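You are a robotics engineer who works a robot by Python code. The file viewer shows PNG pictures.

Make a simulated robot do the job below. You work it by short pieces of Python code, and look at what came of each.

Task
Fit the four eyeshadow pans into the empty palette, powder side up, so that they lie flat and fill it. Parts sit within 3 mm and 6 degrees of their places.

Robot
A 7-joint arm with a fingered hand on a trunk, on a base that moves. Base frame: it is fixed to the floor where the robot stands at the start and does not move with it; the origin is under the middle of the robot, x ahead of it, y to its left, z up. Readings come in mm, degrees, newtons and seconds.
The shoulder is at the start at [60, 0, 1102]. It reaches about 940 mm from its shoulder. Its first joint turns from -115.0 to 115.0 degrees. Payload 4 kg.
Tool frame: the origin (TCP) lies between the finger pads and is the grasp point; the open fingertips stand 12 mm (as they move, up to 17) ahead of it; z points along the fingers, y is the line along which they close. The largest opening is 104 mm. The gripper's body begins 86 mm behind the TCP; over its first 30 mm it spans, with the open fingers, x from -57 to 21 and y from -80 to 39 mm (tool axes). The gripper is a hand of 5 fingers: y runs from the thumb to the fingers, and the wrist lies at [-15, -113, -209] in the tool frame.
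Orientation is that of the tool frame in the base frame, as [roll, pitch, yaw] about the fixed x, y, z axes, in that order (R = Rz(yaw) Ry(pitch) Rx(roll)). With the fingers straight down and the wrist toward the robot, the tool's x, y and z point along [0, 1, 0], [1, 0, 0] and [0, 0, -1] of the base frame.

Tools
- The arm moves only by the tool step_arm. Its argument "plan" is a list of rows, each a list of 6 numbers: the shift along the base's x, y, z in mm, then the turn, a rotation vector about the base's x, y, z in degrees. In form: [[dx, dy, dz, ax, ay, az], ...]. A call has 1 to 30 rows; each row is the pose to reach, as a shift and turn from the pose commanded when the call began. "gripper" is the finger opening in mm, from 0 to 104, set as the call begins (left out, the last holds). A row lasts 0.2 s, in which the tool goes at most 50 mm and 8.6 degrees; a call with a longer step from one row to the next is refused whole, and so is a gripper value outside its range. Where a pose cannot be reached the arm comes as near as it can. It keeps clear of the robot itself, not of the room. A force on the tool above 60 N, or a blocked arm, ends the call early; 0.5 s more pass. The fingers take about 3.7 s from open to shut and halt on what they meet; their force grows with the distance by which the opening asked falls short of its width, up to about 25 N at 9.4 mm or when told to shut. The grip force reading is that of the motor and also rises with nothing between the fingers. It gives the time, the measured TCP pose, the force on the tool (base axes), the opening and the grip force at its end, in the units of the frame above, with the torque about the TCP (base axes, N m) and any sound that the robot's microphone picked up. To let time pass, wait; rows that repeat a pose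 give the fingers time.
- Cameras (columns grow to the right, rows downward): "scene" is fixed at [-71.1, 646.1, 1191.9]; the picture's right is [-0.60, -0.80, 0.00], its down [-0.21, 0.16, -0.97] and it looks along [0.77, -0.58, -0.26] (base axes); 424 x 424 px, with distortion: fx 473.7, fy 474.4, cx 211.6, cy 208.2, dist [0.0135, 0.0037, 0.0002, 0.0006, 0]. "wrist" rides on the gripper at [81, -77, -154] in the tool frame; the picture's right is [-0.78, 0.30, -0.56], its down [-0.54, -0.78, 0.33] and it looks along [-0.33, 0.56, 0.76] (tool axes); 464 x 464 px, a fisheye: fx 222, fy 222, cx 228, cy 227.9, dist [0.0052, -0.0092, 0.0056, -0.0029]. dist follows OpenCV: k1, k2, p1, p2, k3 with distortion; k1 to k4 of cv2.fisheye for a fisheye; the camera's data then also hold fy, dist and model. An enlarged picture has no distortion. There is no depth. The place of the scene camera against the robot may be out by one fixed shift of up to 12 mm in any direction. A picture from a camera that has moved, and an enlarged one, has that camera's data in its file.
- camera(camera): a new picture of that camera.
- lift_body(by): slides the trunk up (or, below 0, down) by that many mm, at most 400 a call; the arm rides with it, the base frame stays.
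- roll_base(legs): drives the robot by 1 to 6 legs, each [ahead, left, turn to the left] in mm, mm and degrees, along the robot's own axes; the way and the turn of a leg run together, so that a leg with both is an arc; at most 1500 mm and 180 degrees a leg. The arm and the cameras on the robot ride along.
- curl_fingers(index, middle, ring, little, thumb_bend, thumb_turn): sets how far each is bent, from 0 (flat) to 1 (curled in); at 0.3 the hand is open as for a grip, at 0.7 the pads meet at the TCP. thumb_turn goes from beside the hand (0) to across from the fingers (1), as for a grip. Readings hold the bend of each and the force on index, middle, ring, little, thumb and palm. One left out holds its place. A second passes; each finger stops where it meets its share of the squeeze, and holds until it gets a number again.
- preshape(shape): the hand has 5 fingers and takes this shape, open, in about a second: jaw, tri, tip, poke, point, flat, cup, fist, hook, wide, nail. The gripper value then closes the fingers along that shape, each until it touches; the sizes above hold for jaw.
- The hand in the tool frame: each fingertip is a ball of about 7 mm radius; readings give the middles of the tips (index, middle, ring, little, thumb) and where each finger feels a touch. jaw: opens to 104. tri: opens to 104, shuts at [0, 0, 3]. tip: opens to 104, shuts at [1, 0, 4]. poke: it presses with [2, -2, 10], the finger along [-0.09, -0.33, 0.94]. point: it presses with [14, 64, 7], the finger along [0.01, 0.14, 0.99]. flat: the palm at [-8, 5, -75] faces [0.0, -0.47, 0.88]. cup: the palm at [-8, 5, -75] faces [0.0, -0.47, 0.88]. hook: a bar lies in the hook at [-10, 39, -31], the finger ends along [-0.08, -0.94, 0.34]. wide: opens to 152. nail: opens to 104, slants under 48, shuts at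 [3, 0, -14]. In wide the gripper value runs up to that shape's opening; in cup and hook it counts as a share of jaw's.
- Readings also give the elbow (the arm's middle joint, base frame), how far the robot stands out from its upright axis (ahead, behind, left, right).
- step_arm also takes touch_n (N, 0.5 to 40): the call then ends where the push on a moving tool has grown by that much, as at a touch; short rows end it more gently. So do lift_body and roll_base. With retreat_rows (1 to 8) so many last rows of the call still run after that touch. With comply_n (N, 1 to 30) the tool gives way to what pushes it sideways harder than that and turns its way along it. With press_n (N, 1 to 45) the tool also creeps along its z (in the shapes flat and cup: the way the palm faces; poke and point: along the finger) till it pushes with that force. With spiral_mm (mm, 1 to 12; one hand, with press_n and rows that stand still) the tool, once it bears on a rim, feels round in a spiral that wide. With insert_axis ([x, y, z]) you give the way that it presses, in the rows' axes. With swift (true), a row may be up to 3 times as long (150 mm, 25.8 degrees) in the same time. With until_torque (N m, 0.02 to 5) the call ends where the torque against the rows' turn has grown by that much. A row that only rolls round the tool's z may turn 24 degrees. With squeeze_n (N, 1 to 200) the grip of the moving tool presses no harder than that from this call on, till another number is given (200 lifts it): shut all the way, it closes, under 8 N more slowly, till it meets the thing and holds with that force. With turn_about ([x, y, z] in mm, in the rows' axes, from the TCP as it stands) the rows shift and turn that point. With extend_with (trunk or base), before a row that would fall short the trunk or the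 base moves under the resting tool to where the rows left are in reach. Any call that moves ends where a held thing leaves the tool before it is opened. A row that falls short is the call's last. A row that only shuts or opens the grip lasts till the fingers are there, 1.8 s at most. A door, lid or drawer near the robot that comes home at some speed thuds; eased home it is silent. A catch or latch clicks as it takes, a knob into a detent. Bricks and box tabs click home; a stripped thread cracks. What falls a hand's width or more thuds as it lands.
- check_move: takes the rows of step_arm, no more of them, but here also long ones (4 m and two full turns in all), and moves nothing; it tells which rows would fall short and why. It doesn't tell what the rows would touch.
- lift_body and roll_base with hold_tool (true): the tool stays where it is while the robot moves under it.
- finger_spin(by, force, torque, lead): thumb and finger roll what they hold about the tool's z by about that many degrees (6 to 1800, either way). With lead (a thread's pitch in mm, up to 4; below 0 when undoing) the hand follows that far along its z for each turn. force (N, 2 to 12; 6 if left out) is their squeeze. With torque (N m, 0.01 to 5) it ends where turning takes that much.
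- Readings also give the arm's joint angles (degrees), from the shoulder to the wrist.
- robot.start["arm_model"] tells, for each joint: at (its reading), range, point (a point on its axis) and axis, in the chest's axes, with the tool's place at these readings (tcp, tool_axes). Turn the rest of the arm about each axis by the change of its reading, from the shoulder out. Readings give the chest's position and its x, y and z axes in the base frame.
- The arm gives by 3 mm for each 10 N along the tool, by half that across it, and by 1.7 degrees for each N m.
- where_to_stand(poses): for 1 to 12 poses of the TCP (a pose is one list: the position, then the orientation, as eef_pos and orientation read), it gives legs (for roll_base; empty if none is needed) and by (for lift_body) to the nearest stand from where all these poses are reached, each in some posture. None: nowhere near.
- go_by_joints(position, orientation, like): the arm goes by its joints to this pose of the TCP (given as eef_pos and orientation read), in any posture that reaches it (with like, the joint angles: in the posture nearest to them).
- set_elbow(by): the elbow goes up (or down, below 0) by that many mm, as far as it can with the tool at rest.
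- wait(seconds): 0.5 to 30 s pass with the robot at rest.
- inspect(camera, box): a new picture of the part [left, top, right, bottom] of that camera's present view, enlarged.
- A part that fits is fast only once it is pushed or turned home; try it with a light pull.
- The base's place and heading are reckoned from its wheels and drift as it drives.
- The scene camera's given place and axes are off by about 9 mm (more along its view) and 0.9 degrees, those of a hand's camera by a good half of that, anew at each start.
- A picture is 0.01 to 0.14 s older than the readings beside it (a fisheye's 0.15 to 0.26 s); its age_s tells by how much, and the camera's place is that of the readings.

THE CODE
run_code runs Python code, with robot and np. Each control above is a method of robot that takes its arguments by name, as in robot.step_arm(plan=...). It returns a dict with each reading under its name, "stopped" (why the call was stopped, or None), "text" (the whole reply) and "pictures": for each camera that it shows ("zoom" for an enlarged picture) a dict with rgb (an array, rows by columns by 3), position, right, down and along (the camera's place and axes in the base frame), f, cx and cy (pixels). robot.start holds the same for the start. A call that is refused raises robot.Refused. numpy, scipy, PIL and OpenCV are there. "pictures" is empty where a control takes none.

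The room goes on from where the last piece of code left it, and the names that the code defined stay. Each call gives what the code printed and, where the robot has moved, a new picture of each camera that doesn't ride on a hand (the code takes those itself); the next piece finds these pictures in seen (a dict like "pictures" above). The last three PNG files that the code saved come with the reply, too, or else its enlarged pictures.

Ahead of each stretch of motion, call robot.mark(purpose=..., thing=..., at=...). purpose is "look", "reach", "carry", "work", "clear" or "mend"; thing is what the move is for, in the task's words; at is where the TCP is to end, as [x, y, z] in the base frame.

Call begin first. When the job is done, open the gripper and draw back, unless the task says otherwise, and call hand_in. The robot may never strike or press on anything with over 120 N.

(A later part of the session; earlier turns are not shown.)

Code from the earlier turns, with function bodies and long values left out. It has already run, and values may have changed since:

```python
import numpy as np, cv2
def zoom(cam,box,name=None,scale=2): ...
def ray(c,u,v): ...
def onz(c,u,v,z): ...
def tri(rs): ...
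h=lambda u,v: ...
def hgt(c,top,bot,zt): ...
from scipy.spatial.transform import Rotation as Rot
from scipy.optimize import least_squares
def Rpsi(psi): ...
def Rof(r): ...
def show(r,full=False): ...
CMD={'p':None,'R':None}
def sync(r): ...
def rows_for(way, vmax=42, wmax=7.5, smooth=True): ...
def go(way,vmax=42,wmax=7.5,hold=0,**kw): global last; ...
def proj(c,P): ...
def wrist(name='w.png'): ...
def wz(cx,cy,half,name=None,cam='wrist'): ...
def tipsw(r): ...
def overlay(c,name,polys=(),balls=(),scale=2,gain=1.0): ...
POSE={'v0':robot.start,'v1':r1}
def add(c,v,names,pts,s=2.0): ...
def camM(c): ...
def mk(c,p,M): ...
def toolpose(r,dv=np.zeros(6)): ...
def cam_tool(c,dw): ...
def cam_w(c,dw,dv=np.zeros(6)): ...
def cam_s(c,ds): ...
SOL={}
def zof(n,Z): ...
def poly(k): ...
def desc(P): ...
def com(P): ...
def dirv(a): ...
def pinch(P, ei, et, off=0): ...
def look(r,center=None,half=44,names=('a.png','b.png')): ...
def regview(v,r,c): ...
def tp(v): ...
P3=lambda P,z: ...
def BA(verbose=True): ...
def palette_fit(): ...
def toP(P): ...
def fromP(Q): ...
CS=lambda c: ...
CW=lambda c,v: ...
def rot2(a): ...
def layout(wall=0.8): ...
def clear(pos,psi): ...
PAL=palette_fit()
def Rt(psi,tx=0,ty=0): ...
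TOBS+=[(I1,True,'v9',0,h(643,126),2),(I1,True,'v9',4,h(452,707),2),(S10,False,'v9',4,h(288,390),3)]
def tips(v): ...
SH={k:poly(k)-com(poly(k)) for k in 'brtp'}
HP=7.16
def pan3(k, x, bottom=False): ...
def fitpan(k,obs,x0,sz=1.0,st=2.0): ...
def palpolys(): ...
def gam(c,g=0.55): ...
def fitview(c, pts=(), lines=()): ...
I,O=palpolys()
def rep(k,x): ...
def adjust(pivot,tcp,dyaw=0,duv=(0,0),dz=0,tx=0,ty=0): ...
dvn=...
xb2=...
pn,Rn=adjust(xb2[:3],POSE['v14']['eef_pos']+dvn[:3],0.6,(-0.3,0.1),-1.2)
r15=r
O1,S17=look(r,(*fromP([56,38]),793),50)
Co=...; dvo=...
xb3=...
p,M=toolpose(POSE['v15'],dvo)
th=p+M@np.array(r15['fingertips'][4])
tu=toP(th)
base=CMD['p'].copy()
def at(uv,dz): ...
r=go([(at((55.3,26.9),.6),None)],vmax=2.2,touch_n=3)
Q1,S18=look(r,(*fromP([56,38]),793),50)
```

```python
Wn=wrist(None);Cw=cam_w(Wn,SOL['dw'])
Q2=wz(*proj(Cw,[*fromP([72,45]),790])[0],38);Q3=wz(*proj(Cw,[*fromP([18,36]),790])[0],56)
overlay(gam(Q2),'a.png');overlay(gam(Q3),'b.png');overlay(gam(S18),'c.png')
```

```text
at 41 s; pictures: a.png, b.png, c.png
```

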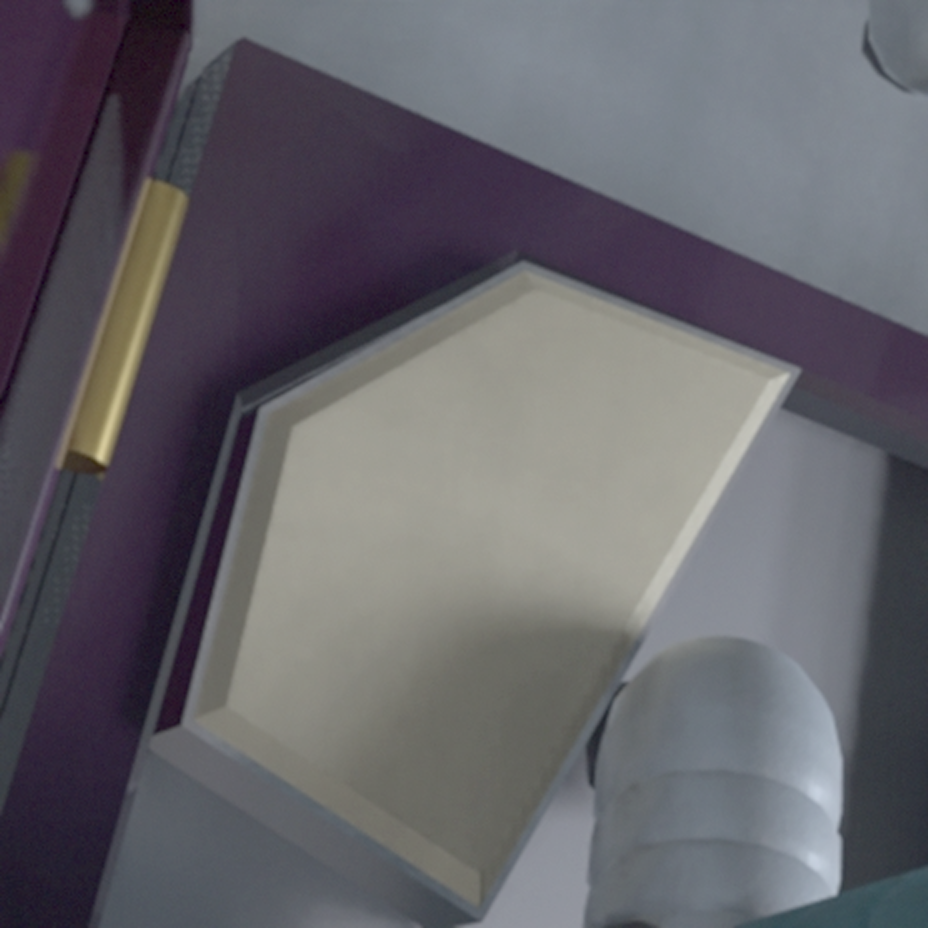

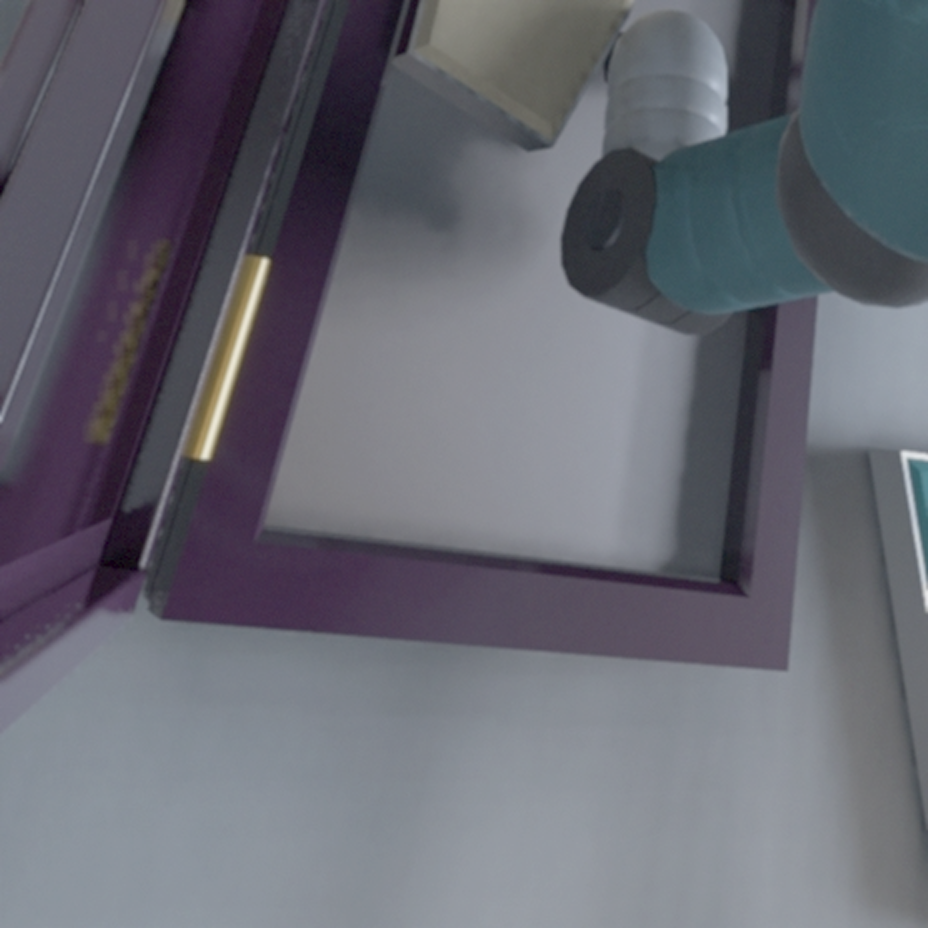

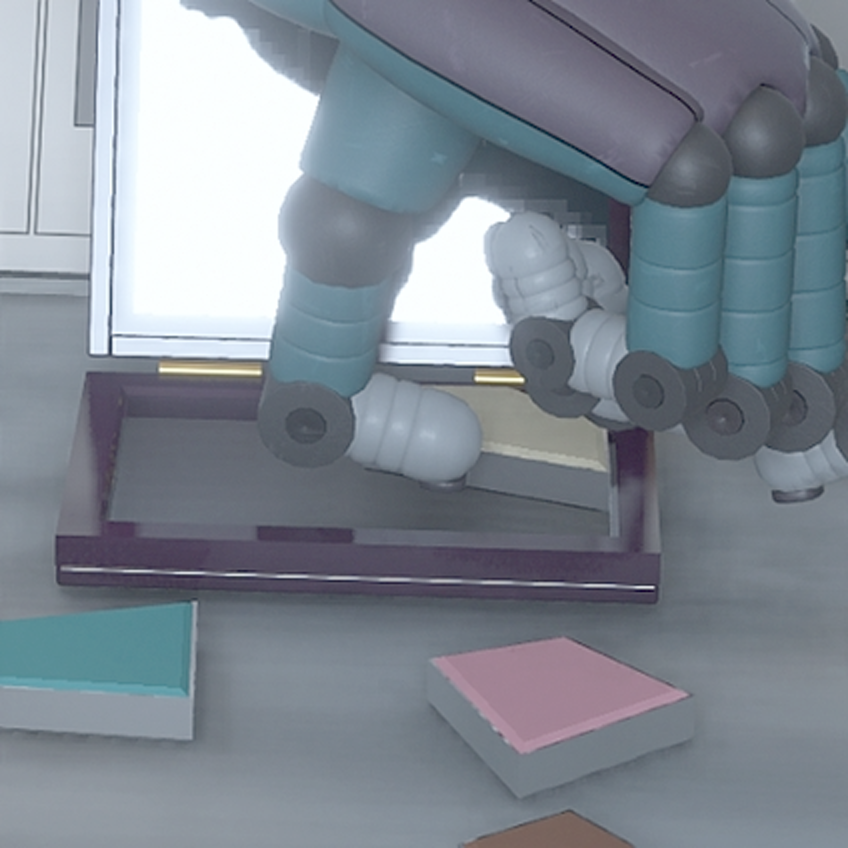

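```python
DIM=np.array([84.8,60.6,16.2,0.7,7.6,9.76,4.61])  # W,H,cut,chamfer,border,rim,floor
def palpts(pose,dim):
    W,H,c,ch,b,zr,zf=dim;z0=SOL['Z'][0];t=ch*np.tan(np.pi/8)
    I=np.array([[0,0],[W,0],[W,H-c],[W-c,H],[0,H]]);C=I+np.array([[-ch,-ch],[ch,-ch],[ch,t],[t,ch],[-ch,ch]]);O=np.array([[-b,-b],[W+b,-b],[W+b,H+b],[-b,H+b]])
    f=lambda Q,z:P3(Q@rot2(pose[2]).T+pose[:2],z0+z)
    return dict(F=f(I,zf),W=f(I,zr-ch),C=f(C,zr),O=f(O,zr))
def joint(wobs,sobs,pans,free_dim=False,palsig=(3,3,3),verbose=True):
    # pans: {k:(x0, sz, st)}; z prior None -> on the floor
    ks=list(pans)
    def un(x): return x[:6],x[6:9],x[9:16],{k:x[16+6*i:22+6*i] for i,k in enumerate(ks)}
    lab=[]
    def res(x):
        dv,pose,dim,X=un(x);PP=palpts(pose,dim);R=[];lab.clear()
        def pt(n): return PP[n[0]][int(n[1])] if n[0].isupper() else pan3(n[0],X[n[0]],n.endswith('_'))[int(n[1])]
        for obs,isw in((wobs,1),(sobs,0)):
            for c,d in obs:
                C=cam_w(c,SOL['dw'],dv) if isw else CS(c)
                for n,q in d:
                    if '-' in n:
                        a,b=proj(C,np.array([pt(m) for m in n.split('-')]));e=(b-a)/np.linalg.norm(b-a);R.append((np.array(h(*q))-a)@[e[1],-e[0]]);lab.append(n)
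                    else: R+=list(proj(C,pt(n))[0]-h(*q));lab.extend([n,n])
        R+=list(dv/[1,1,.9,.12,.12,.2])+list((pose-PAL[:3])/palsig)+list((dim-DIM)/([1,1,1,.5,.5,.3,.3] if free_dim else .01))
        for k in ks:
            x0,sz,st=pans[k];R+=[(X[k][2]-(x0[2] if sz else SOL['Z'][0]+dim[6]))/(sz or .02),X[k][4]/st,X[k][5]/st]
        return np.array(R)
    s=least_squares(res,np.r_[np.zeros(6),PAL[:3],DIM,np.ravel([pans[k][0] for k in ks])],loss='soft_l1',f_scale=1.5)
    dv,pose,dim,X=un(s.x);r=res(s.x)[:len(lab)]
    if verbose: print('dv',dv,'pal',pose,'dim',dim,'rms',np.sqrt(np.mean(r**2)).round(2),[(l,round(float(e),1)) for l,e in zip(lab,r) if abs(e)>1.4])
    return dv,pose,dim,X
def uv(k,x,bottom=True): return toP(pan3(k,x,bottom))
dv,pose,dim,X=joint([(Q2,[('O2',(244,37)),('C2',(519,251)),('C3',(238,394)),('O1-O2',(927,337)),('C1-C2',(927,425)),('C3-C4',(91,927)),('b0',(482,919)),('b1',(802,369)),('b2',(526,260)),('b3',(259,406)),('b4',(183,725))]),
 (Q1,[('C1',(831,246)),('F1',(792,262)),('b0_',(411,575))]),(Q3,[('O0',(788,670)),('O3',(162,617)),('C0',(749,597)),('C4',(256,540)),('F0',(721,580)),('O0-O1',(816,300)),('F4-F0',(268,527))])],
 [(S18,[('O0',(57,535)),('O1',(660,553)),('O3',(86,372))])],{'b':(xb3,None,.05)},True)
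PAL[:3]=pose;DIM=dim;PAL[3:6]=dim[:3];PAL[6]=dim[4];print(uv('b',X['b']))
Cq=cam_w(Q2,SOL['dw'],dv);PP=palpts(pose,dim)
print(np.array([toP(onz(Cq,*h(*q),SOL['Z'][0]+dim[6]+HP)) for q in [(482,919),(802,369),(526,260),(259,406),(183,725)]]))
overlay(gam(Cq),'a.png',[PP['C'],PP['O'],pan3('b',X['b'])]);overlay(gam(cam_w(Q3,SOL['dw'],dv)),'b.png',[PP['C'],PP['O'],PP['F']])
```

```text
dv [-0.44 -1.86 -1.15 -0.02  0.    0.11] pal [ 705.73   49.02 -131.76] dim [84.87 60.77 16.26  0.82  7.51  9.94  4.68] rms 0.75 [('O2', -1.5), ('b1', -2.3), ('b3', 1.8)]
[[42.29 38.4 ]
 [84.67 21.98]
 [84.52 45.11]
 [67.88 60.56]
 [48.26 60.09]]
[[42.35 38.39]
 [84.82 21.6 ]
 [84.36 45.05]
 [67.94 60.83]
 [48.12 60.13]]
at 41 s; pictures: a.png, b.png
```

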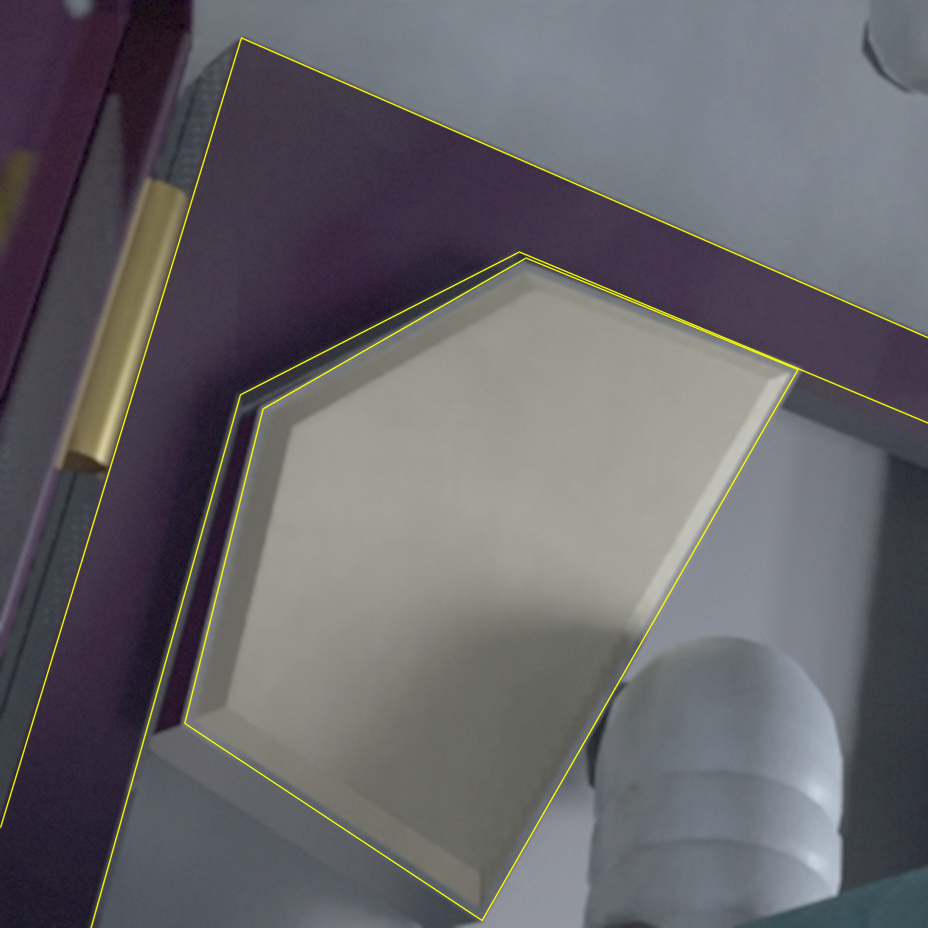

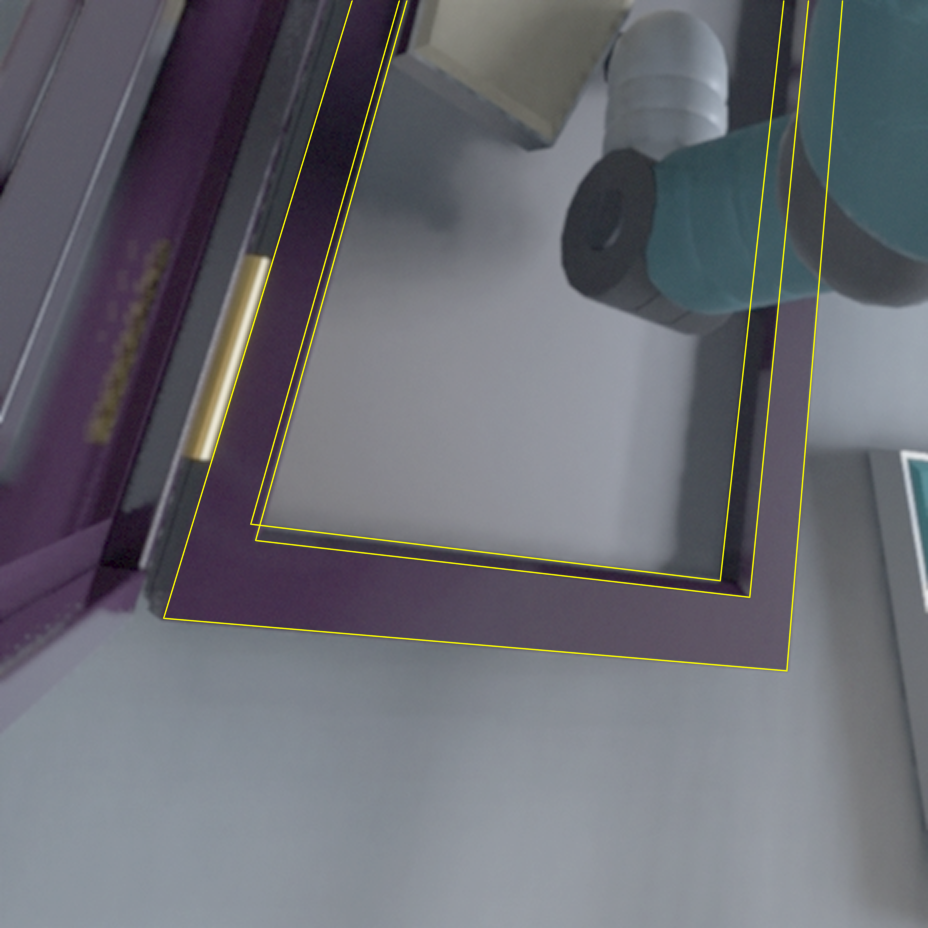

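```python
XP={'b':X['b']}
def relpose(x): return np.r_[toP(x[:2]),x[3]-PAL[2]]
def abspose(q): return np.r_[fromP(q[:2]),SOL['Z'][0]+DIM[6],q[2]+PAL[2],0,0]
REL={'b':relpose(X['b'])}
for v in('v13','v14','v15','v16'): POSE.pop(v)
g=pinch(poly('r'),0,2,-0.5);print(g);psi=g['psi']-360 if g['psi']>0 else g['psi']
def tcp_for(g): return g['bm']-1.1*dirv(g['psi']+90)
tg=tcp_for(g)
robot.mark(purpose='reach',thing='brown eyeshadow pan',at=[float(tg[0]),float(tg[1]),774])
way=[(CMD['p']+[*(rot2(PAL[2])@[-1.5,-3]),8],None),(CMD['p']+[-12,12,22],Rt(-146,-1)),((*tg,793),Rt(psi))]
r=go(way,vmax=24);show(r);r17=r
R1,S19=look(r,(*g['bm'],792),50);regview('v17',r,R1);print(POSE['v17'])
```

```text
{'psi': np.float64(168.50599565460993), 'mid': array([557.56,  74.56]), 'w': np.float64(41.5743751546812), 'info': [(np.float64(18.3), np.float64(36.4)), (np.float64(10.8), np.float64(21.1))], 'bi': array([530.88,  80.94]), 'bt': array([585.72,  69.95]), 'bm': array([558.3 ,  75.44])}
{'stopped': None, 'time': 43.3, 'eef_pos': [557.3, 75.3, 791.4], 'orientation': [179.8, -0.3, -101.6], 'force': [-0.1, -0.2, 1.3], 'finger_gap': 46.2, 'grip_force': 0.1, 'finger forces': [0.1, 0.0, 0.1, 0.1, 0.0, 0.0], 'fingertips': [[1.1, 30.2, -14.6], [-8.7, -4.0, -47.5], [-25.0, -7.4, -54.3], [-35.4, -8.1, -61.9], [0.9, -31.2, -14.9]], 'joint angles': [-36.6, 73.2, -48.1, 80.2, 51.3, 90.4, 167.0]}
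{'eef_pos': array([556.55,  75.55, 791.04]), 'orientation': array([ 179.71,   -0.32, -101.79]), 'fingertips': [[1.1, 30.2, -14.6], [-8.7, -4.0, -47.5], [-25.0, -7.4, -54.3], [-35.4, -8.1, -61.9], [0.9, -31.2, -14.9]], 'read': [557.3, 75.3, 791.4], 'cmd': array([558.52,  76.52, 793.  ])}
at 43 s; pictures: scene, a.png, b.png
```

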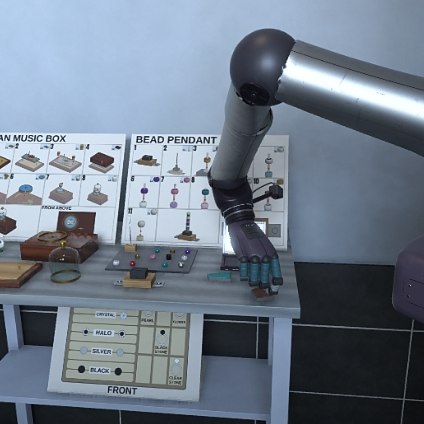

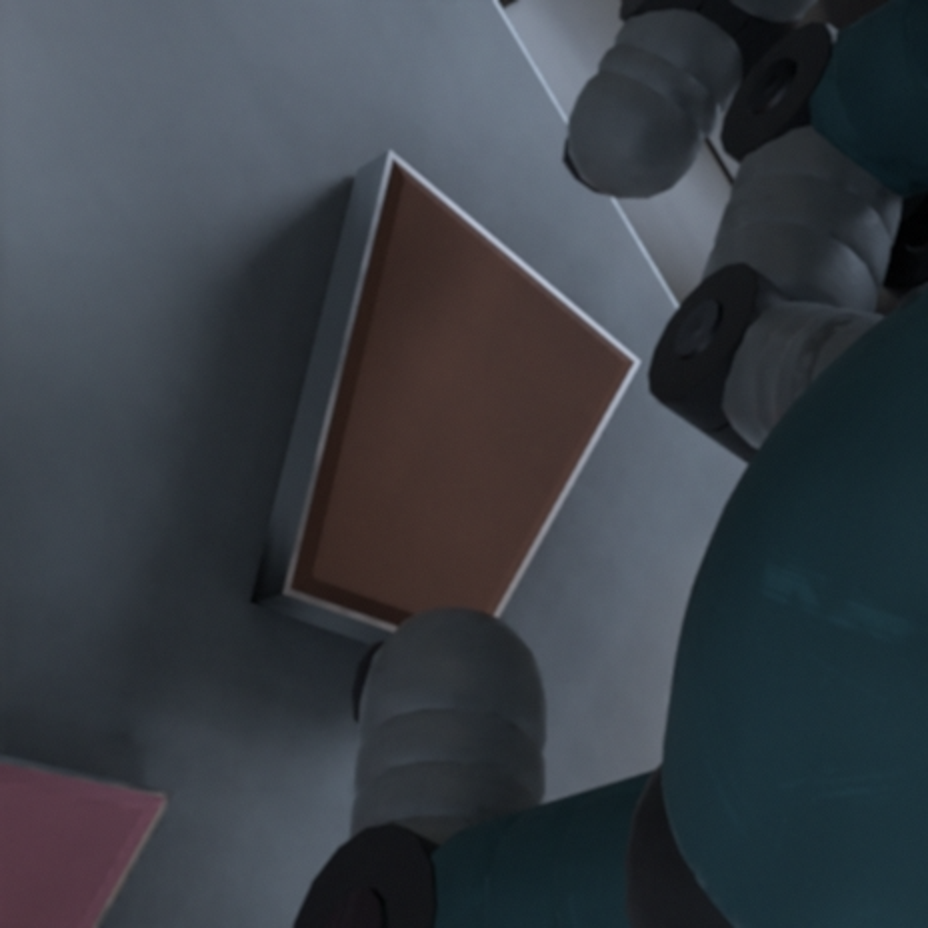

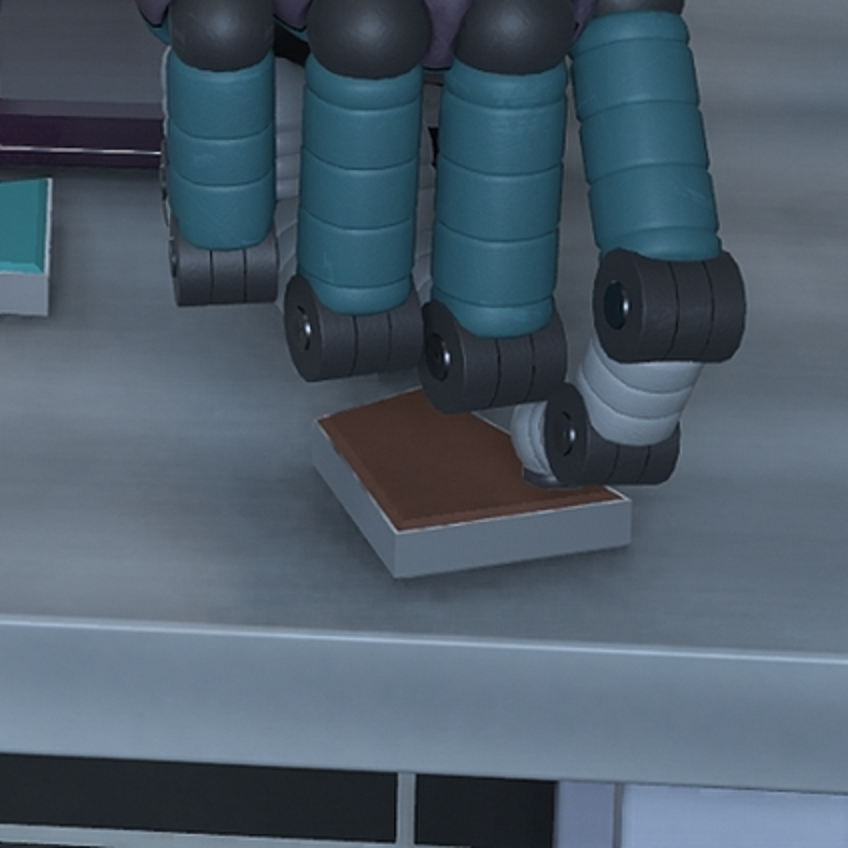

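```python
Cw=cam_w(wrist(None),SOL['dw']);R2=wz(*proj(Cw,[*com(poly('p')),788])[0],40);overlay(gam(R2,.7),'a.png')
```

```text
at 43 s; pictures: a.png
```

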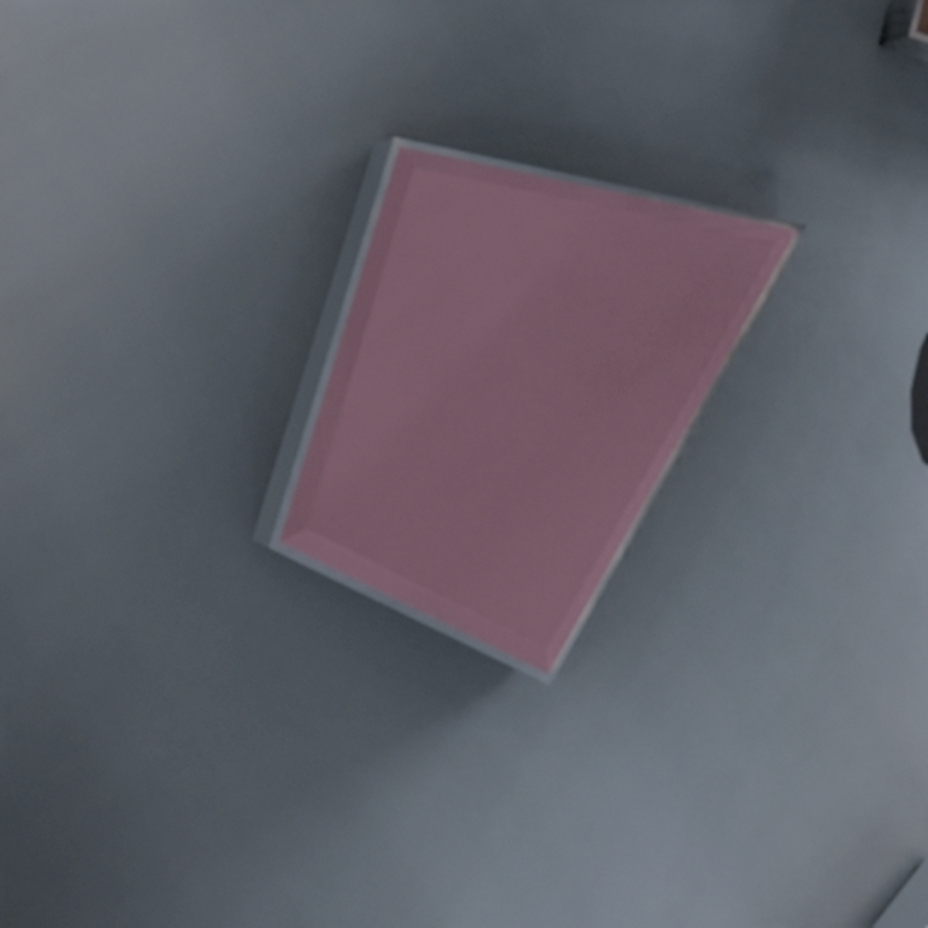

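```python
import copy
SOL0=copy.deepcopy(SOL)
add(R1,'v17','r0 r1 r2 r2_ r1_',[(641,361),(390,150),(283,593),(251,602),(355,178)]);add(R2,'v17','p0 p1 p2 p3 p2_',[(806,225),(394,136),(269,547),(551,683),(252,540)])
add(S19,None,'r0 r1 r3 r0_ r1_',[(397,533),(631,500),(313,422),(395,578),(630,544)])
TOBS+=[(R1,True,'v17',0,h(634,133),2),(R1,True,'v17',4,h(453,700),2)]
BA();[desc(poly(k)) for k in 'rpt'];g=pinch(poly('r'),0,2,-0.5);print(g,tips('v17'),tips('v17').mean(0))
```

```text
dw [-0.87 -2.04 -4.82 -0.18  0.17  0.27] +- [0.63 0.81 0.82 0.14 0.11 0.19] 
ds [ 2.88 13.2   0.02  0.31  0.15  0.29] 
Z [780.64   7.15   9.63   4.48] +- [0.49 0.09 0.29 0.41]
{'v0': [1.77, 4.26, 0.24, -0.1, -0.0, -0.18], 'v1': [0.48, 1.14, -0.8, 0.04, -0.06, -0.19], 'v2': [-1.64, 0.45, 1.08, -0.05, -0.01, 0.19], 'v3': [-0.31, 0.12, -0.2, -0.01, -0.01, 0.03], 'v4': [-0.41, -0.86, 0.61, -0.02, -0.0, -0.11], 'v5': [0.14, 0.08, -0.9, 0.09, -0.03, -0.0], 'v6': [0.76, -1.8, 0.45, -0.01, -0.0, -0.02], 'v9': [-0.04, -0.08, -0.01, -0.0, 0.0, 0.01], 'v17': [0.5, 0.16, -0.35, -0.03, -0.01, 0.2]} {('v0', 0): [0.0, 0.0, -0.1], ('v0', 1): [0.1, -0.0, 0.3], ('v0', 4): [-0.0, 0.0, -0.1], ('v1', 0): [0.2, 1.1, -0.6], ('v1', 4): [-0.7, -0.5, -0.3], ('v17', 0): [-0.0, 0.1, -0.1], ('v17', 4): [0.0, 0.5, 0.0], ('v2', 0): [-0.0, -1.8, 0.4], ('v2', 4): [-0.1, 2.2, 0.2], ('v3', 0): [-0.0, -0.1, 0.1], ('v3', 4): [-0.1, 0.6, -0.1], ('v5', 0): [0.8, -5.9, 0.2], ('v5', 4): [-0.3, 5.2, -0.3], ('v9', 0): [0.0, 0.6, -0.0], ('v9', 4): [0.1, -0.8, 0.3]}
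rms 0.659734524794052 [(None, 'i3', [-0.1, -2.3]), ('v1', 'i4', [1.2, 2.0]), ('v1', 'i4f', [-3.2, -1.1]), ('v4', 'b1', [0.7, 2.0]), ('v5', 't1', [2.5, 0.7]), ('v5', 't1_', [-1.8, -1.6]), ('v17', 'r1_', [0.2, -2.5])] tips [ 0.41  0.78 -0.98 -0.14  0.03  0.27  0.24 -0.93  0.02  0.35  0.01  0.01
 -2.19 -0.95  1.31 -0.48 -1.53  0.75 -1.45  0.4   1.17 -1.81  0.24 -0.17
 -0.71 -0.09 -0.45  0.09  0.08 -0.22  0.36  0.84 -0.88 -0.52  2.66 -0.44
 -0.91  0.26 -0.    0.03  0.45  0.04 -0.36 -0.14 -0.11 -0.03  0.03  0.03]
[[542.7, 96.9], [530.5, 62.3], [577.5, 59.7], [578.2, 81.4]] 
  L [36.67 47.13 21.69 38.73] dir [-109.45   -3.2    88.31  156.37] int [ 85.83  73.74  88.49 111.94]
[[596.6, 52.7], [597.0, 15.6], [626.5, 15.8], [633.2, 39.4]] 
  L [37.13 29.42 24.58 38.88] dir [-89.38   0.44  74.12 160.05] int [ 69.43  90.19 106.32  94.07]
[[676.8, 111.3], [643.8, 79.5], [673.7, 54.5], [694.7, 103.6]] 
  L [45.84 38.97 53.44 19.52] dir [-135.99  -39.94   66.85  156.66] int [112.64  83.95  73.22  90.19]
{'psi': np.float64(169.42833763387367), 'mid': array([557.14,  75.18]), 'w': np.float64(42.2084070346501), 'info': [(np.float64(18.9), np.float64(36.7)), (np.float64(11.6), np.float64(21.7))], 'bi': array([530.08,  81.28]), 'bt': array([585.68,  71.08]), 'bm': array([557.88,  76.18])} [[527.19  80.84 805.49]
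 [587.03  68.71 805.44]] [557.11  74.78 805.46]
at 43 s; pictures: none, as the robot has not moved
```

```python
P=poly('r').copy();e=(P[2]-P[1])/np.linalg.norm(P[2]-P[1]);n=np.array([-e[1],e[0]]);f=(P[3]-P[0])/np.linalg.norm(P[3]-P[0])
a,b=np.linalg.solve(np.c_[n,-f],P[0]-P[2]);P[3]=P[2]+a*n;PR=P;desc(P)
SH['r']=P-com(P)
for k in 'pt': SH[k]=poly(k)-com(poly(k))
g=pinch(PR,0,2,-0.5);d=g['bm']-tips('v17').mean(0)[:2];dz=774.8-tp('v17')[0][2];print(d,dz)
Rg=Rt(psi+0.9,0.2)
r=go([(CMD['p']+[*d,-6],Rg),(CMD['p']+[*d,dz],Rg)],vmax=7);show(r)
assert max(r['finger forces'])<4
r=go([(CMD['p'],None)],hold=3,press_n=2.5);show(r);print(r.get('touch'));r18=r
T1,S20=look(r,(*g['bm'],788),50)
```

```text
[[542.7, 96.9], [530.5, 62.3], [577.5, 59.7], [578.7, 81.1]] 
  L [36.67 47.13 21.47 39.34] dir [-109.45   -3.2    86.8   156.37] int [ 85.83  73.74  90.   110.43]
[0.96 1.26] -15.891074177020414
{'stopped': None, 'time': 44.7, 'eef_pos': [558.3, 78.2, 776.0], 'orientation': [-179.8, -0.2, -100.6], 'force': [-0.6, -0.2, 0.2], 'finger_gap': 46.2, 'grip_force': 0.0, 'finger forces': [0.1, 0.0, 0.0, 0.0, 0.0, 0.1], 'fingertips': [[1.1, 30.2, -14.6], [-8.7, -4.0, -47.5], [-25.0, -7.4, -54.3], [-35.4, -8.1, -61.9], [0.9, -31.2, -14.9]], 'joint angles': [-36.3, 74.8, -47.1, 79.3, 51.7, 88.9, 166.6]}
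{'stopped': None, 'time': 45.6, 'eef_pos': [559.9, 78.1, 773.9], 'orientation': [-179.8, -0.2, -100.6], 'force': [-0.1, 0.3, 1.3], 'finger_gap': 46.2, 'grip_force': 0.1, 'finger forces': [0.5, 0.0, 0.0, 0.1, 0.7, 0.1], 'fingertips': [[1.1, 30.2, -14.6], [-8.7, -4.0, -47.5], [-25.0, -7.4, -54.3], [-35.4, -8.1, -61.9], [0.9, -31.2, -14.9]], 'joint angles': [-36.2, 75.0, -47.0, 79.0, 51.8, 88.8, 166.7]}
[[5.0, 27.2, -6.0], None, None, None, [-1.9, -26.0, -5.6]]
at 46 s; pictures: scene, a.png, b.png
```

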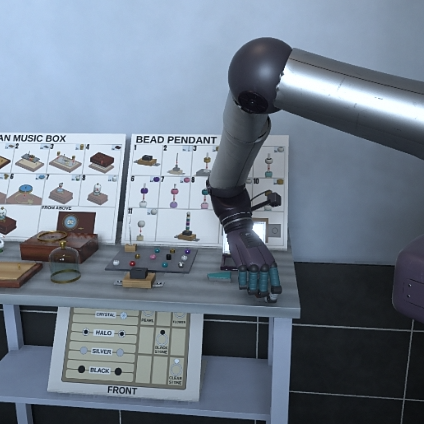

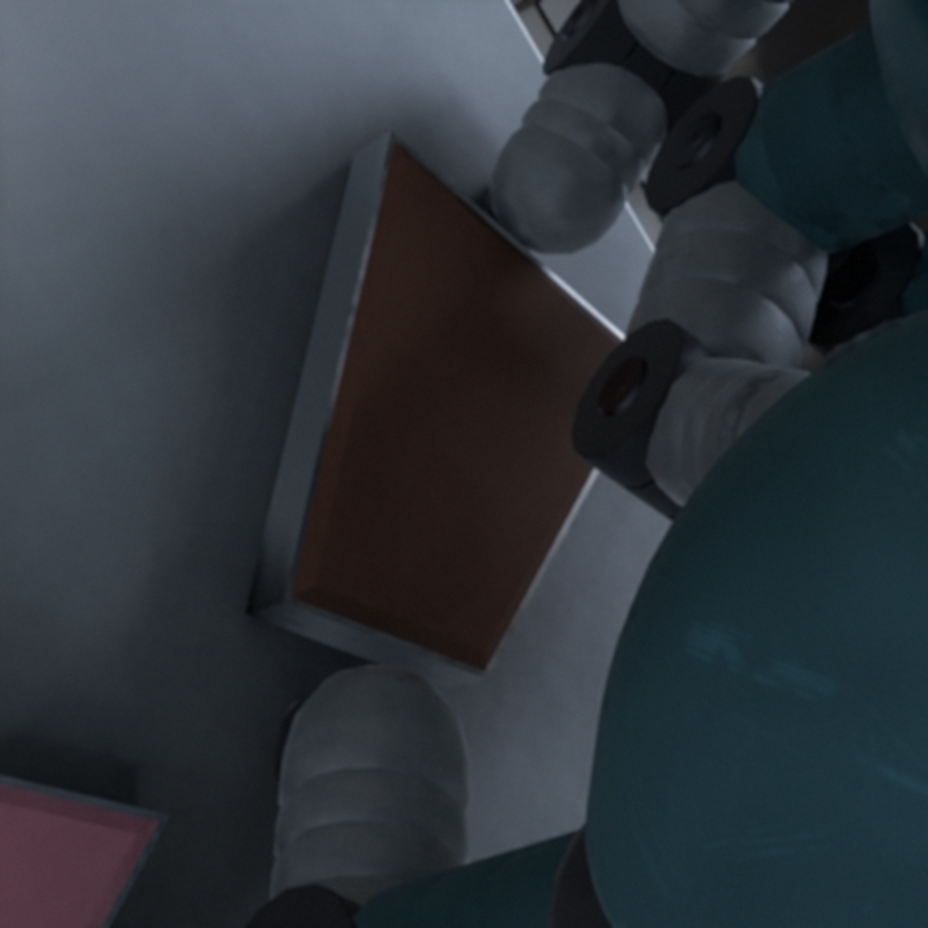

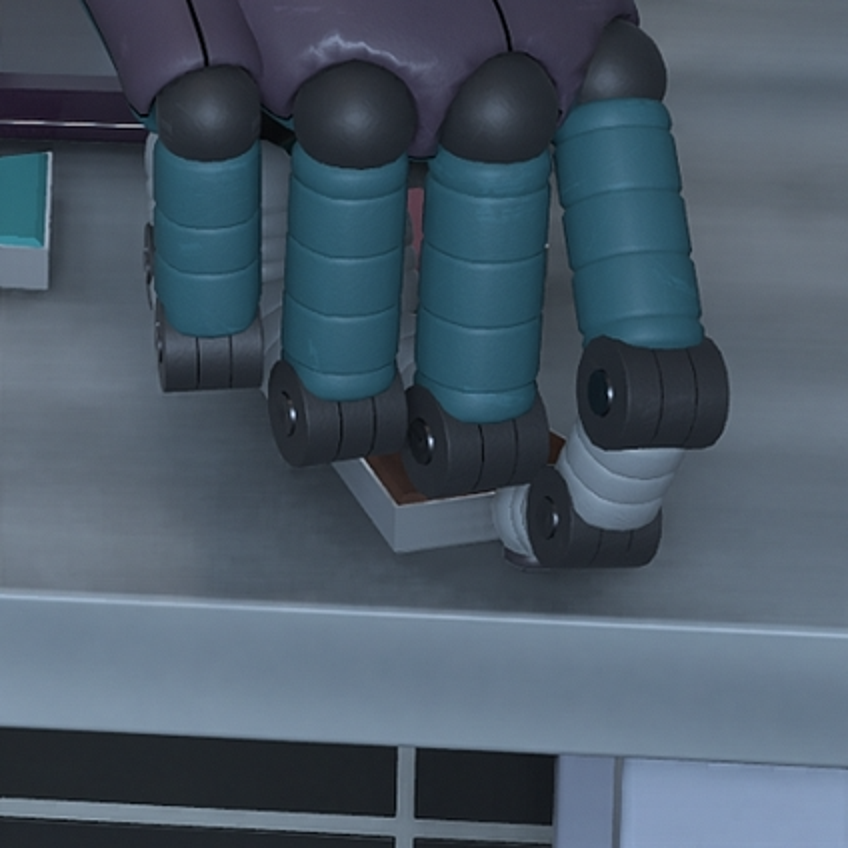

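```python
r=go([(CMD['p'],None)],hold=3,press_n=3,gripper=0,squeeze_n=5);show(r);print(r.get('touch'))
CMD['p'][2]-=2.0
V16=([(Q2,[('O2',(244,37)),('C2',(519,251)),('C3',(238,394)),('O1-O2',(927,337)),('C1-C2',(927,425)),('C3-C4',(91,927)),('b0',(482,919)),('b1',(802,369)),('b2',(526,260)),('b3',(259,406)),('b4',(183,725))]),
 (Q1,[('C1',(831,246)),('F1',(792,262)),('b0_',(411,575))]),(Q3,[('O0',(788,670)),('O3',(162,617)),('C0',(749,597)),('C4',(256,540)),('F0',(721,580)),('O0-O1',(816,300)),('F4-F0',(268,527))])],
 [(S18,[('O0',(57,535)),('O1',(660,553)),('O3',(86,372))])])
dv,pose,dim,X=joint(*V16,{'b':(XP['b'],None,.05)},True);PAL[:3]=pose;DIM=dim;PAL[3:6]=dim[:3];REL['b']=relpose(X['b']);print(uv('b',X['b']))
def layout(wall=0.5):
    W,H,c=DIM[:3];S=SH;I=np.array([[0,0],[W,0],[W,H-c],[W-c,H],[0,H]])
    def pl(x): return {k:S[k]@rot2(x[3*i+2]).T+x[3*i:3*i+2] for i,k in enumerate('brtp')}
    def res(x):
        L=pl(x);R=[]
        for k,i,w in WALLS: R+=list(-edist(I,w,L[k][[i,(i+1)%len(L[k])]])-wall)
        for k,i,m,j in PAIRS: R+=list(.5*(edist(L[k],i,L[m][[j,(j+1)%len(L[m])]])-x[12]))
        return R
    s=least_squares(res,[65,45,64,23,48,182,58,15,-68,17,16,0,1]);print('gap',s.x[12],s.fun);return pl(s.x),s.x
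def edist(P,i,Q):
    e=P[(i+1)%len(P)]-P[i];e=e/np.linalg.norm(e);return (Q-P[i])@np.array([e[1],-e[0]])
WALLS=[('b',1,1),('b',2,2),('b',3,3),('r',1,3),('r',2,4),('t',2,0),('t',3,1),('p',0,4),('p',1,0)];PAIRS=[('b',0,'t',0),('r',0,'b',4),('r',3,'p',3),('t',1,'p',2)]
LAY,lx=layout();print(lx,{k:v.round(1).tolist() for k,v in LAY.items()})
robot.mark(purpose='carry',thing='brown eyeshadow pan',at=[*map(float,fromP(lx[3:5])),785])
r=go([(CMD['p']+[0,0,12],None)],vmax=6);show(r);print(r.get('touch'));r19=r
U1,S21=look(r,(*g['bm'],797),50);regview('v19',r,U1);v19=POSE.pop('v19');print(v19);overlay(gam(U1,.7),'a.png')
```

```text
{'stopped': None, 'time': 47.4, 'eef_pos': [558.7, 78.0, 772.8], 'orientation': [-179.9, -0.2, -100.6], 'force': [0.2, 1.3, 2.6], 'finger_gap': 38.4, 'grip_force': 5.1, 'finger forces': [6.9, 0.0, 0.1, 0.0, 4.4, 0.0], 'fingertips': [[2.7, 27.1, -14.5], [-9.4, -3.2, -55.8], [-24.1, -6.8, -62.2], [-37.6, -5.9, -68.3], [2.1, -27.8, -14.7]], 'joint angles': [-36.2, 75.1, -46.9, 79.0, 51.8, 88.8, 166.7]}
[[3.2, 22.1, -11.9], None, None, None, [2.9, -21.1, -13.3]]
dv [-1.27 -2.37 -1.01 -0.   -0.02  0.06] pal [ 705.37   48.94 -131.76] dim [84.89 60.76 16.29  0.83  7.52  9.99  4.76] rms 0.74 [('O2', -1.5), ('b1', -2.4), ('b3', 1.8)]
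[[42.27 38.4 ]
 [84.66 21.99]
 [84.5  45.12]
 [67.85 60.56]
 [48.23 60.09]]
gap 0.9774578708143704 [ 0.22 -0.17 -0.22  0.1   0.03  0.04  0.02  0.   -0.02 -0.02 -0.04  0.03
  0.03 -0.01 -0.01  0.03  0.05 -0.02  0.03 -0.07  0.02 -0.07  0.05  0.03
 -0.02  0.04]
[ 65.06  42.93  63.88  23.4   46.2  183.17  57.69  14.84 -66.77  15.97
  16.55  -0.56   0.98] {'b': [[42.2, 38.7], [84.2, 21.3], [84.6, 44.4], [68.3, 60.2], [48.7, 60.2]], 'r': [[37.3, 25.0], [47.6, 60.2], [0.5, 60.3], [0.5, 38.8]], 't': [[84.4, 20.1], [42.1, 37.8], [30.9, 0.5], [84.4, 0.5]], 'p': [[0.5, 37.7], [0.5, 0.5], [29.9, 0.5], [36.9, 24.1]]}
{'stopped': None, 'time': 48.4, 'eef_pos': [558.6, 78.0, 784.2], 'orientation': [-179.8, -0.2, -100.5], 'force': [-0.1, -0.2, -0.1], 'finger_gap': 37.9, 'grip_force': 2.7, 'finger forces': [2.7, 0.1, 0.0, 0.1, 2.8, 0.0], 'fingertips': [[0.9, 25.7, -13.9], [-9.6, -4.4, -53.7], [-25.4, -4.1, -62.0], [-36.8, -7.0, -68.4], [1.5, -27.1, -14.4]], 'joint angles': [-36.5, 73.7, -47.4, 79.8, 51.1, 89.3, 166.7]}
[[2.3, 21.4, -13.8], None, None, None, [1.7, -21.2, -13.3]]
{'eef_pos': array([558.4 ,  77.39, 783.74]), 'orientation': array([-179.81,   -0.22, -100.78]), 'fingertips': [[0.9, 25.7, -13.9], [-9.6, -4.4, -53.7], [-25.4, -4.1, -62.0], [-36.8, -7.0, -68.4], [1.5, -27.1, -14.4]], 'read': [558.6, 78.0, 784.2], 'cmd': array([559.47,  77.78, 787.11])}
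at 48 s; pictures: scene, b.png, a.png
```

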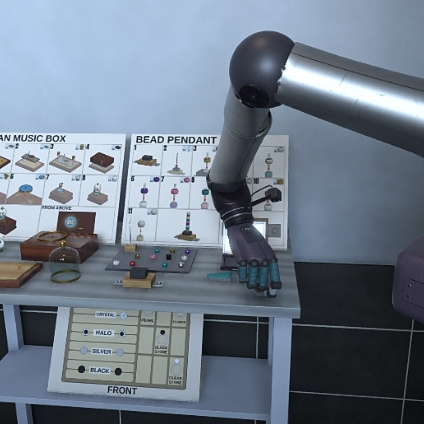

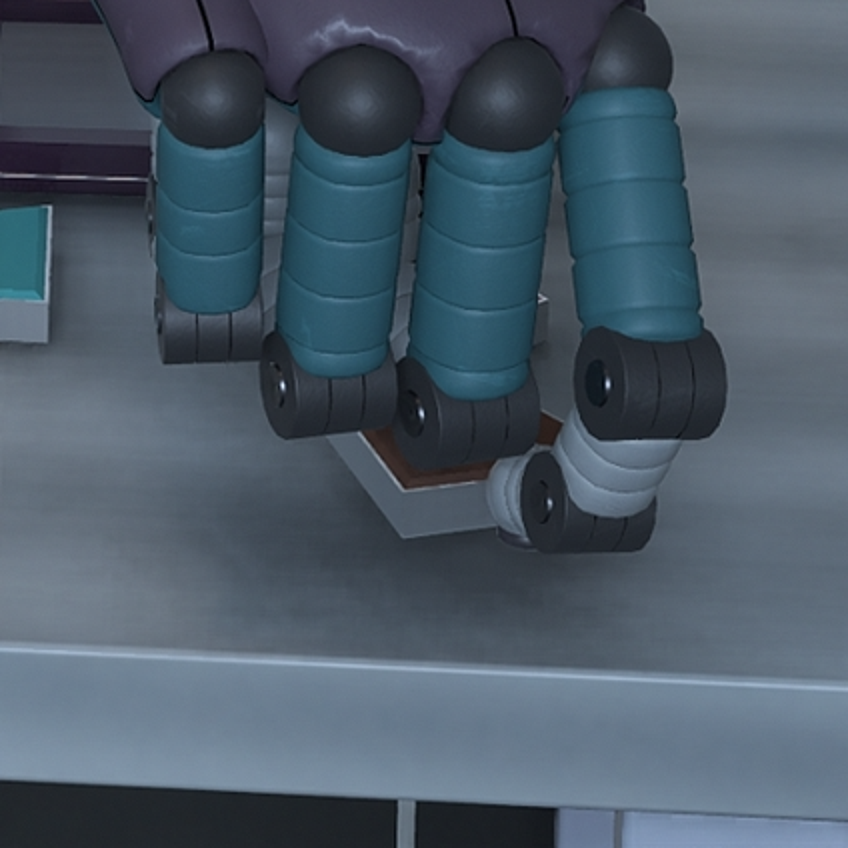

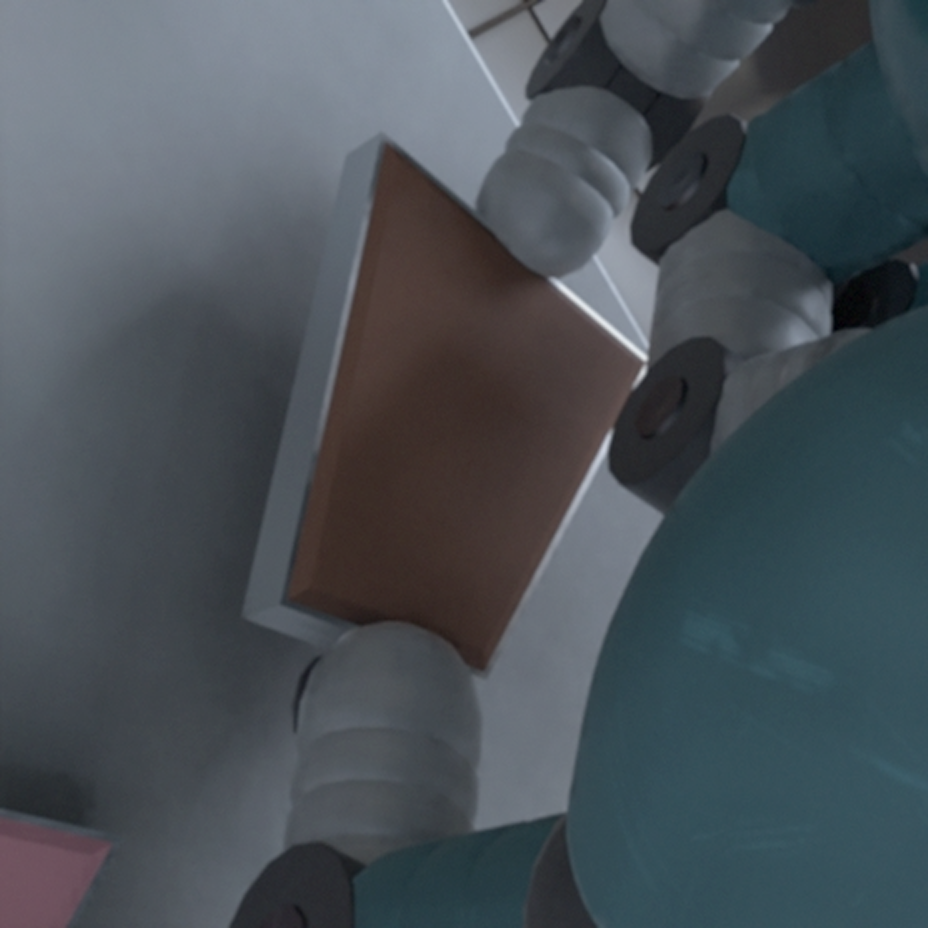

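```python
xr=fitpan('r',[(cam_w(U1,SOL['dw']),'0 1 2 3 1_ 2_',[(651,358),(382,131),(280,603),(485,677),(346,157),(243,617)]),(CS(S21),'0 0_',[(403,491),(403,539)])],[*com(PR),v19['eef_pos'][2]+6.6,0,0,0])
def target_tcp(k,x,tcp,Rtool,uvc,yaw,zb,tx=0):
    # tool pose that brings the held pan (pose x) to uvc/yaw with bottom centre at zb, tilted by tx about tool x
    Rp=Rot.from_rotvec([x[4],x[5],0],degrees=True)*Rot.from_euler('z',x[3],degrees=True)
    Rd=Rot.from_euler('z',yaw+PAL[2],degrees=True)*Rp.inv();Rd=Rot.from_rotvec((Rd*Rtool).apply([tx,0,0]),degrees=True)*Rd
    return np.r_[fromP(uvc),zb]+Rd.apply(tcp-x[:3]),Rd*Rtool
pt,Rn=target_tcp('r',xr,v19['eef_pos'],CMD['R'],lx[3:5],lx[5],796.5,-3.5);pt=pt+[2,1.2,2.3]
print(pt,Rn.as_euler('xyz',degrees=True))
vv=np.r_[dirv(PAL[2]+90),0]
way=[(CMD['p']+[8,-3,14],Rot.from_euler('z',3,degrees=True)*CMD['R']),(pt-vv*20+[0,0,10],Rot.from_euler('z',-4,degrees=True)*Rn),(pt,Rn)]
cl=[clear(*o) for o in rows_for(way)];print(min(cl),clear(pt-[0,0,8],Rn));assert min(cl)[0]>8
r=go(way,vmax=22,wmax=7);show(r);r20=r
V1,S22=look(r,(*fromP([36,40]),794),58);regview('v20',r,V1);v20=POSE.pop('v20');print(v20);overlay(gam(V1),'a.png');overlay(gam(S22,.7),'b.png')
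```

```text
fit [555.47  74.55 791.     1.2    0.64  -0.07] res [ 0.2 -0.2  0.5  0.8  0.4  0.3  0.2 -0.  -0.3 -0.1 -0.9 -0.5  0.7  0.6
 -0.1 -0.5  0.7  0.3 -0. ]
[725.66   5.63 791.37] [176.75  -0.64 -50.38]
(np.float64(17.4), 4) (np.float64(15.0), 4)
{'stopped': None, 'time': 51.1, 'eef_pos': [725.3, 5.5, 787.7], 'orientation': [177.0, -0.8, -50.3], 'force': [0.7, 0.7, 0.5], 'finger_gap': 38.2, 'grip_force': 3.0, 'finger forces': [2.7, 0.0, 0.1, 0.1, 2.7, 0.0], 'fingertips': [[0.9, 25.7, -13.9], [-9.6, -4.4, -53.7], [-25.4, -4.1, -62.0], [-36.8, -7.0, -68.4], [1.5, -27.1, -14.4]], 'joint angles': [-20.4, 89.4, -49.8, 31.1, 26.4, 100.5, 138.6]}
{'eef_pos': array([724.81,   5.88, 787.87]), 'orientation': array([176.78,  -0.86, -50.56]), 'fingertips': [[0.9, 25.7, -13.9], [-9.6, -4.4, -53.7], [-25.4, -4.1, -62.0], [-36.8, -7.0, -68.4], [1.5, -27.1, -14.4]], 'read': [725.3, 5.5, 787.7], 'cmd': array([725.66,   5.63, 791.37])}
at 51 s; pictures: scene, a.png, b.png
```

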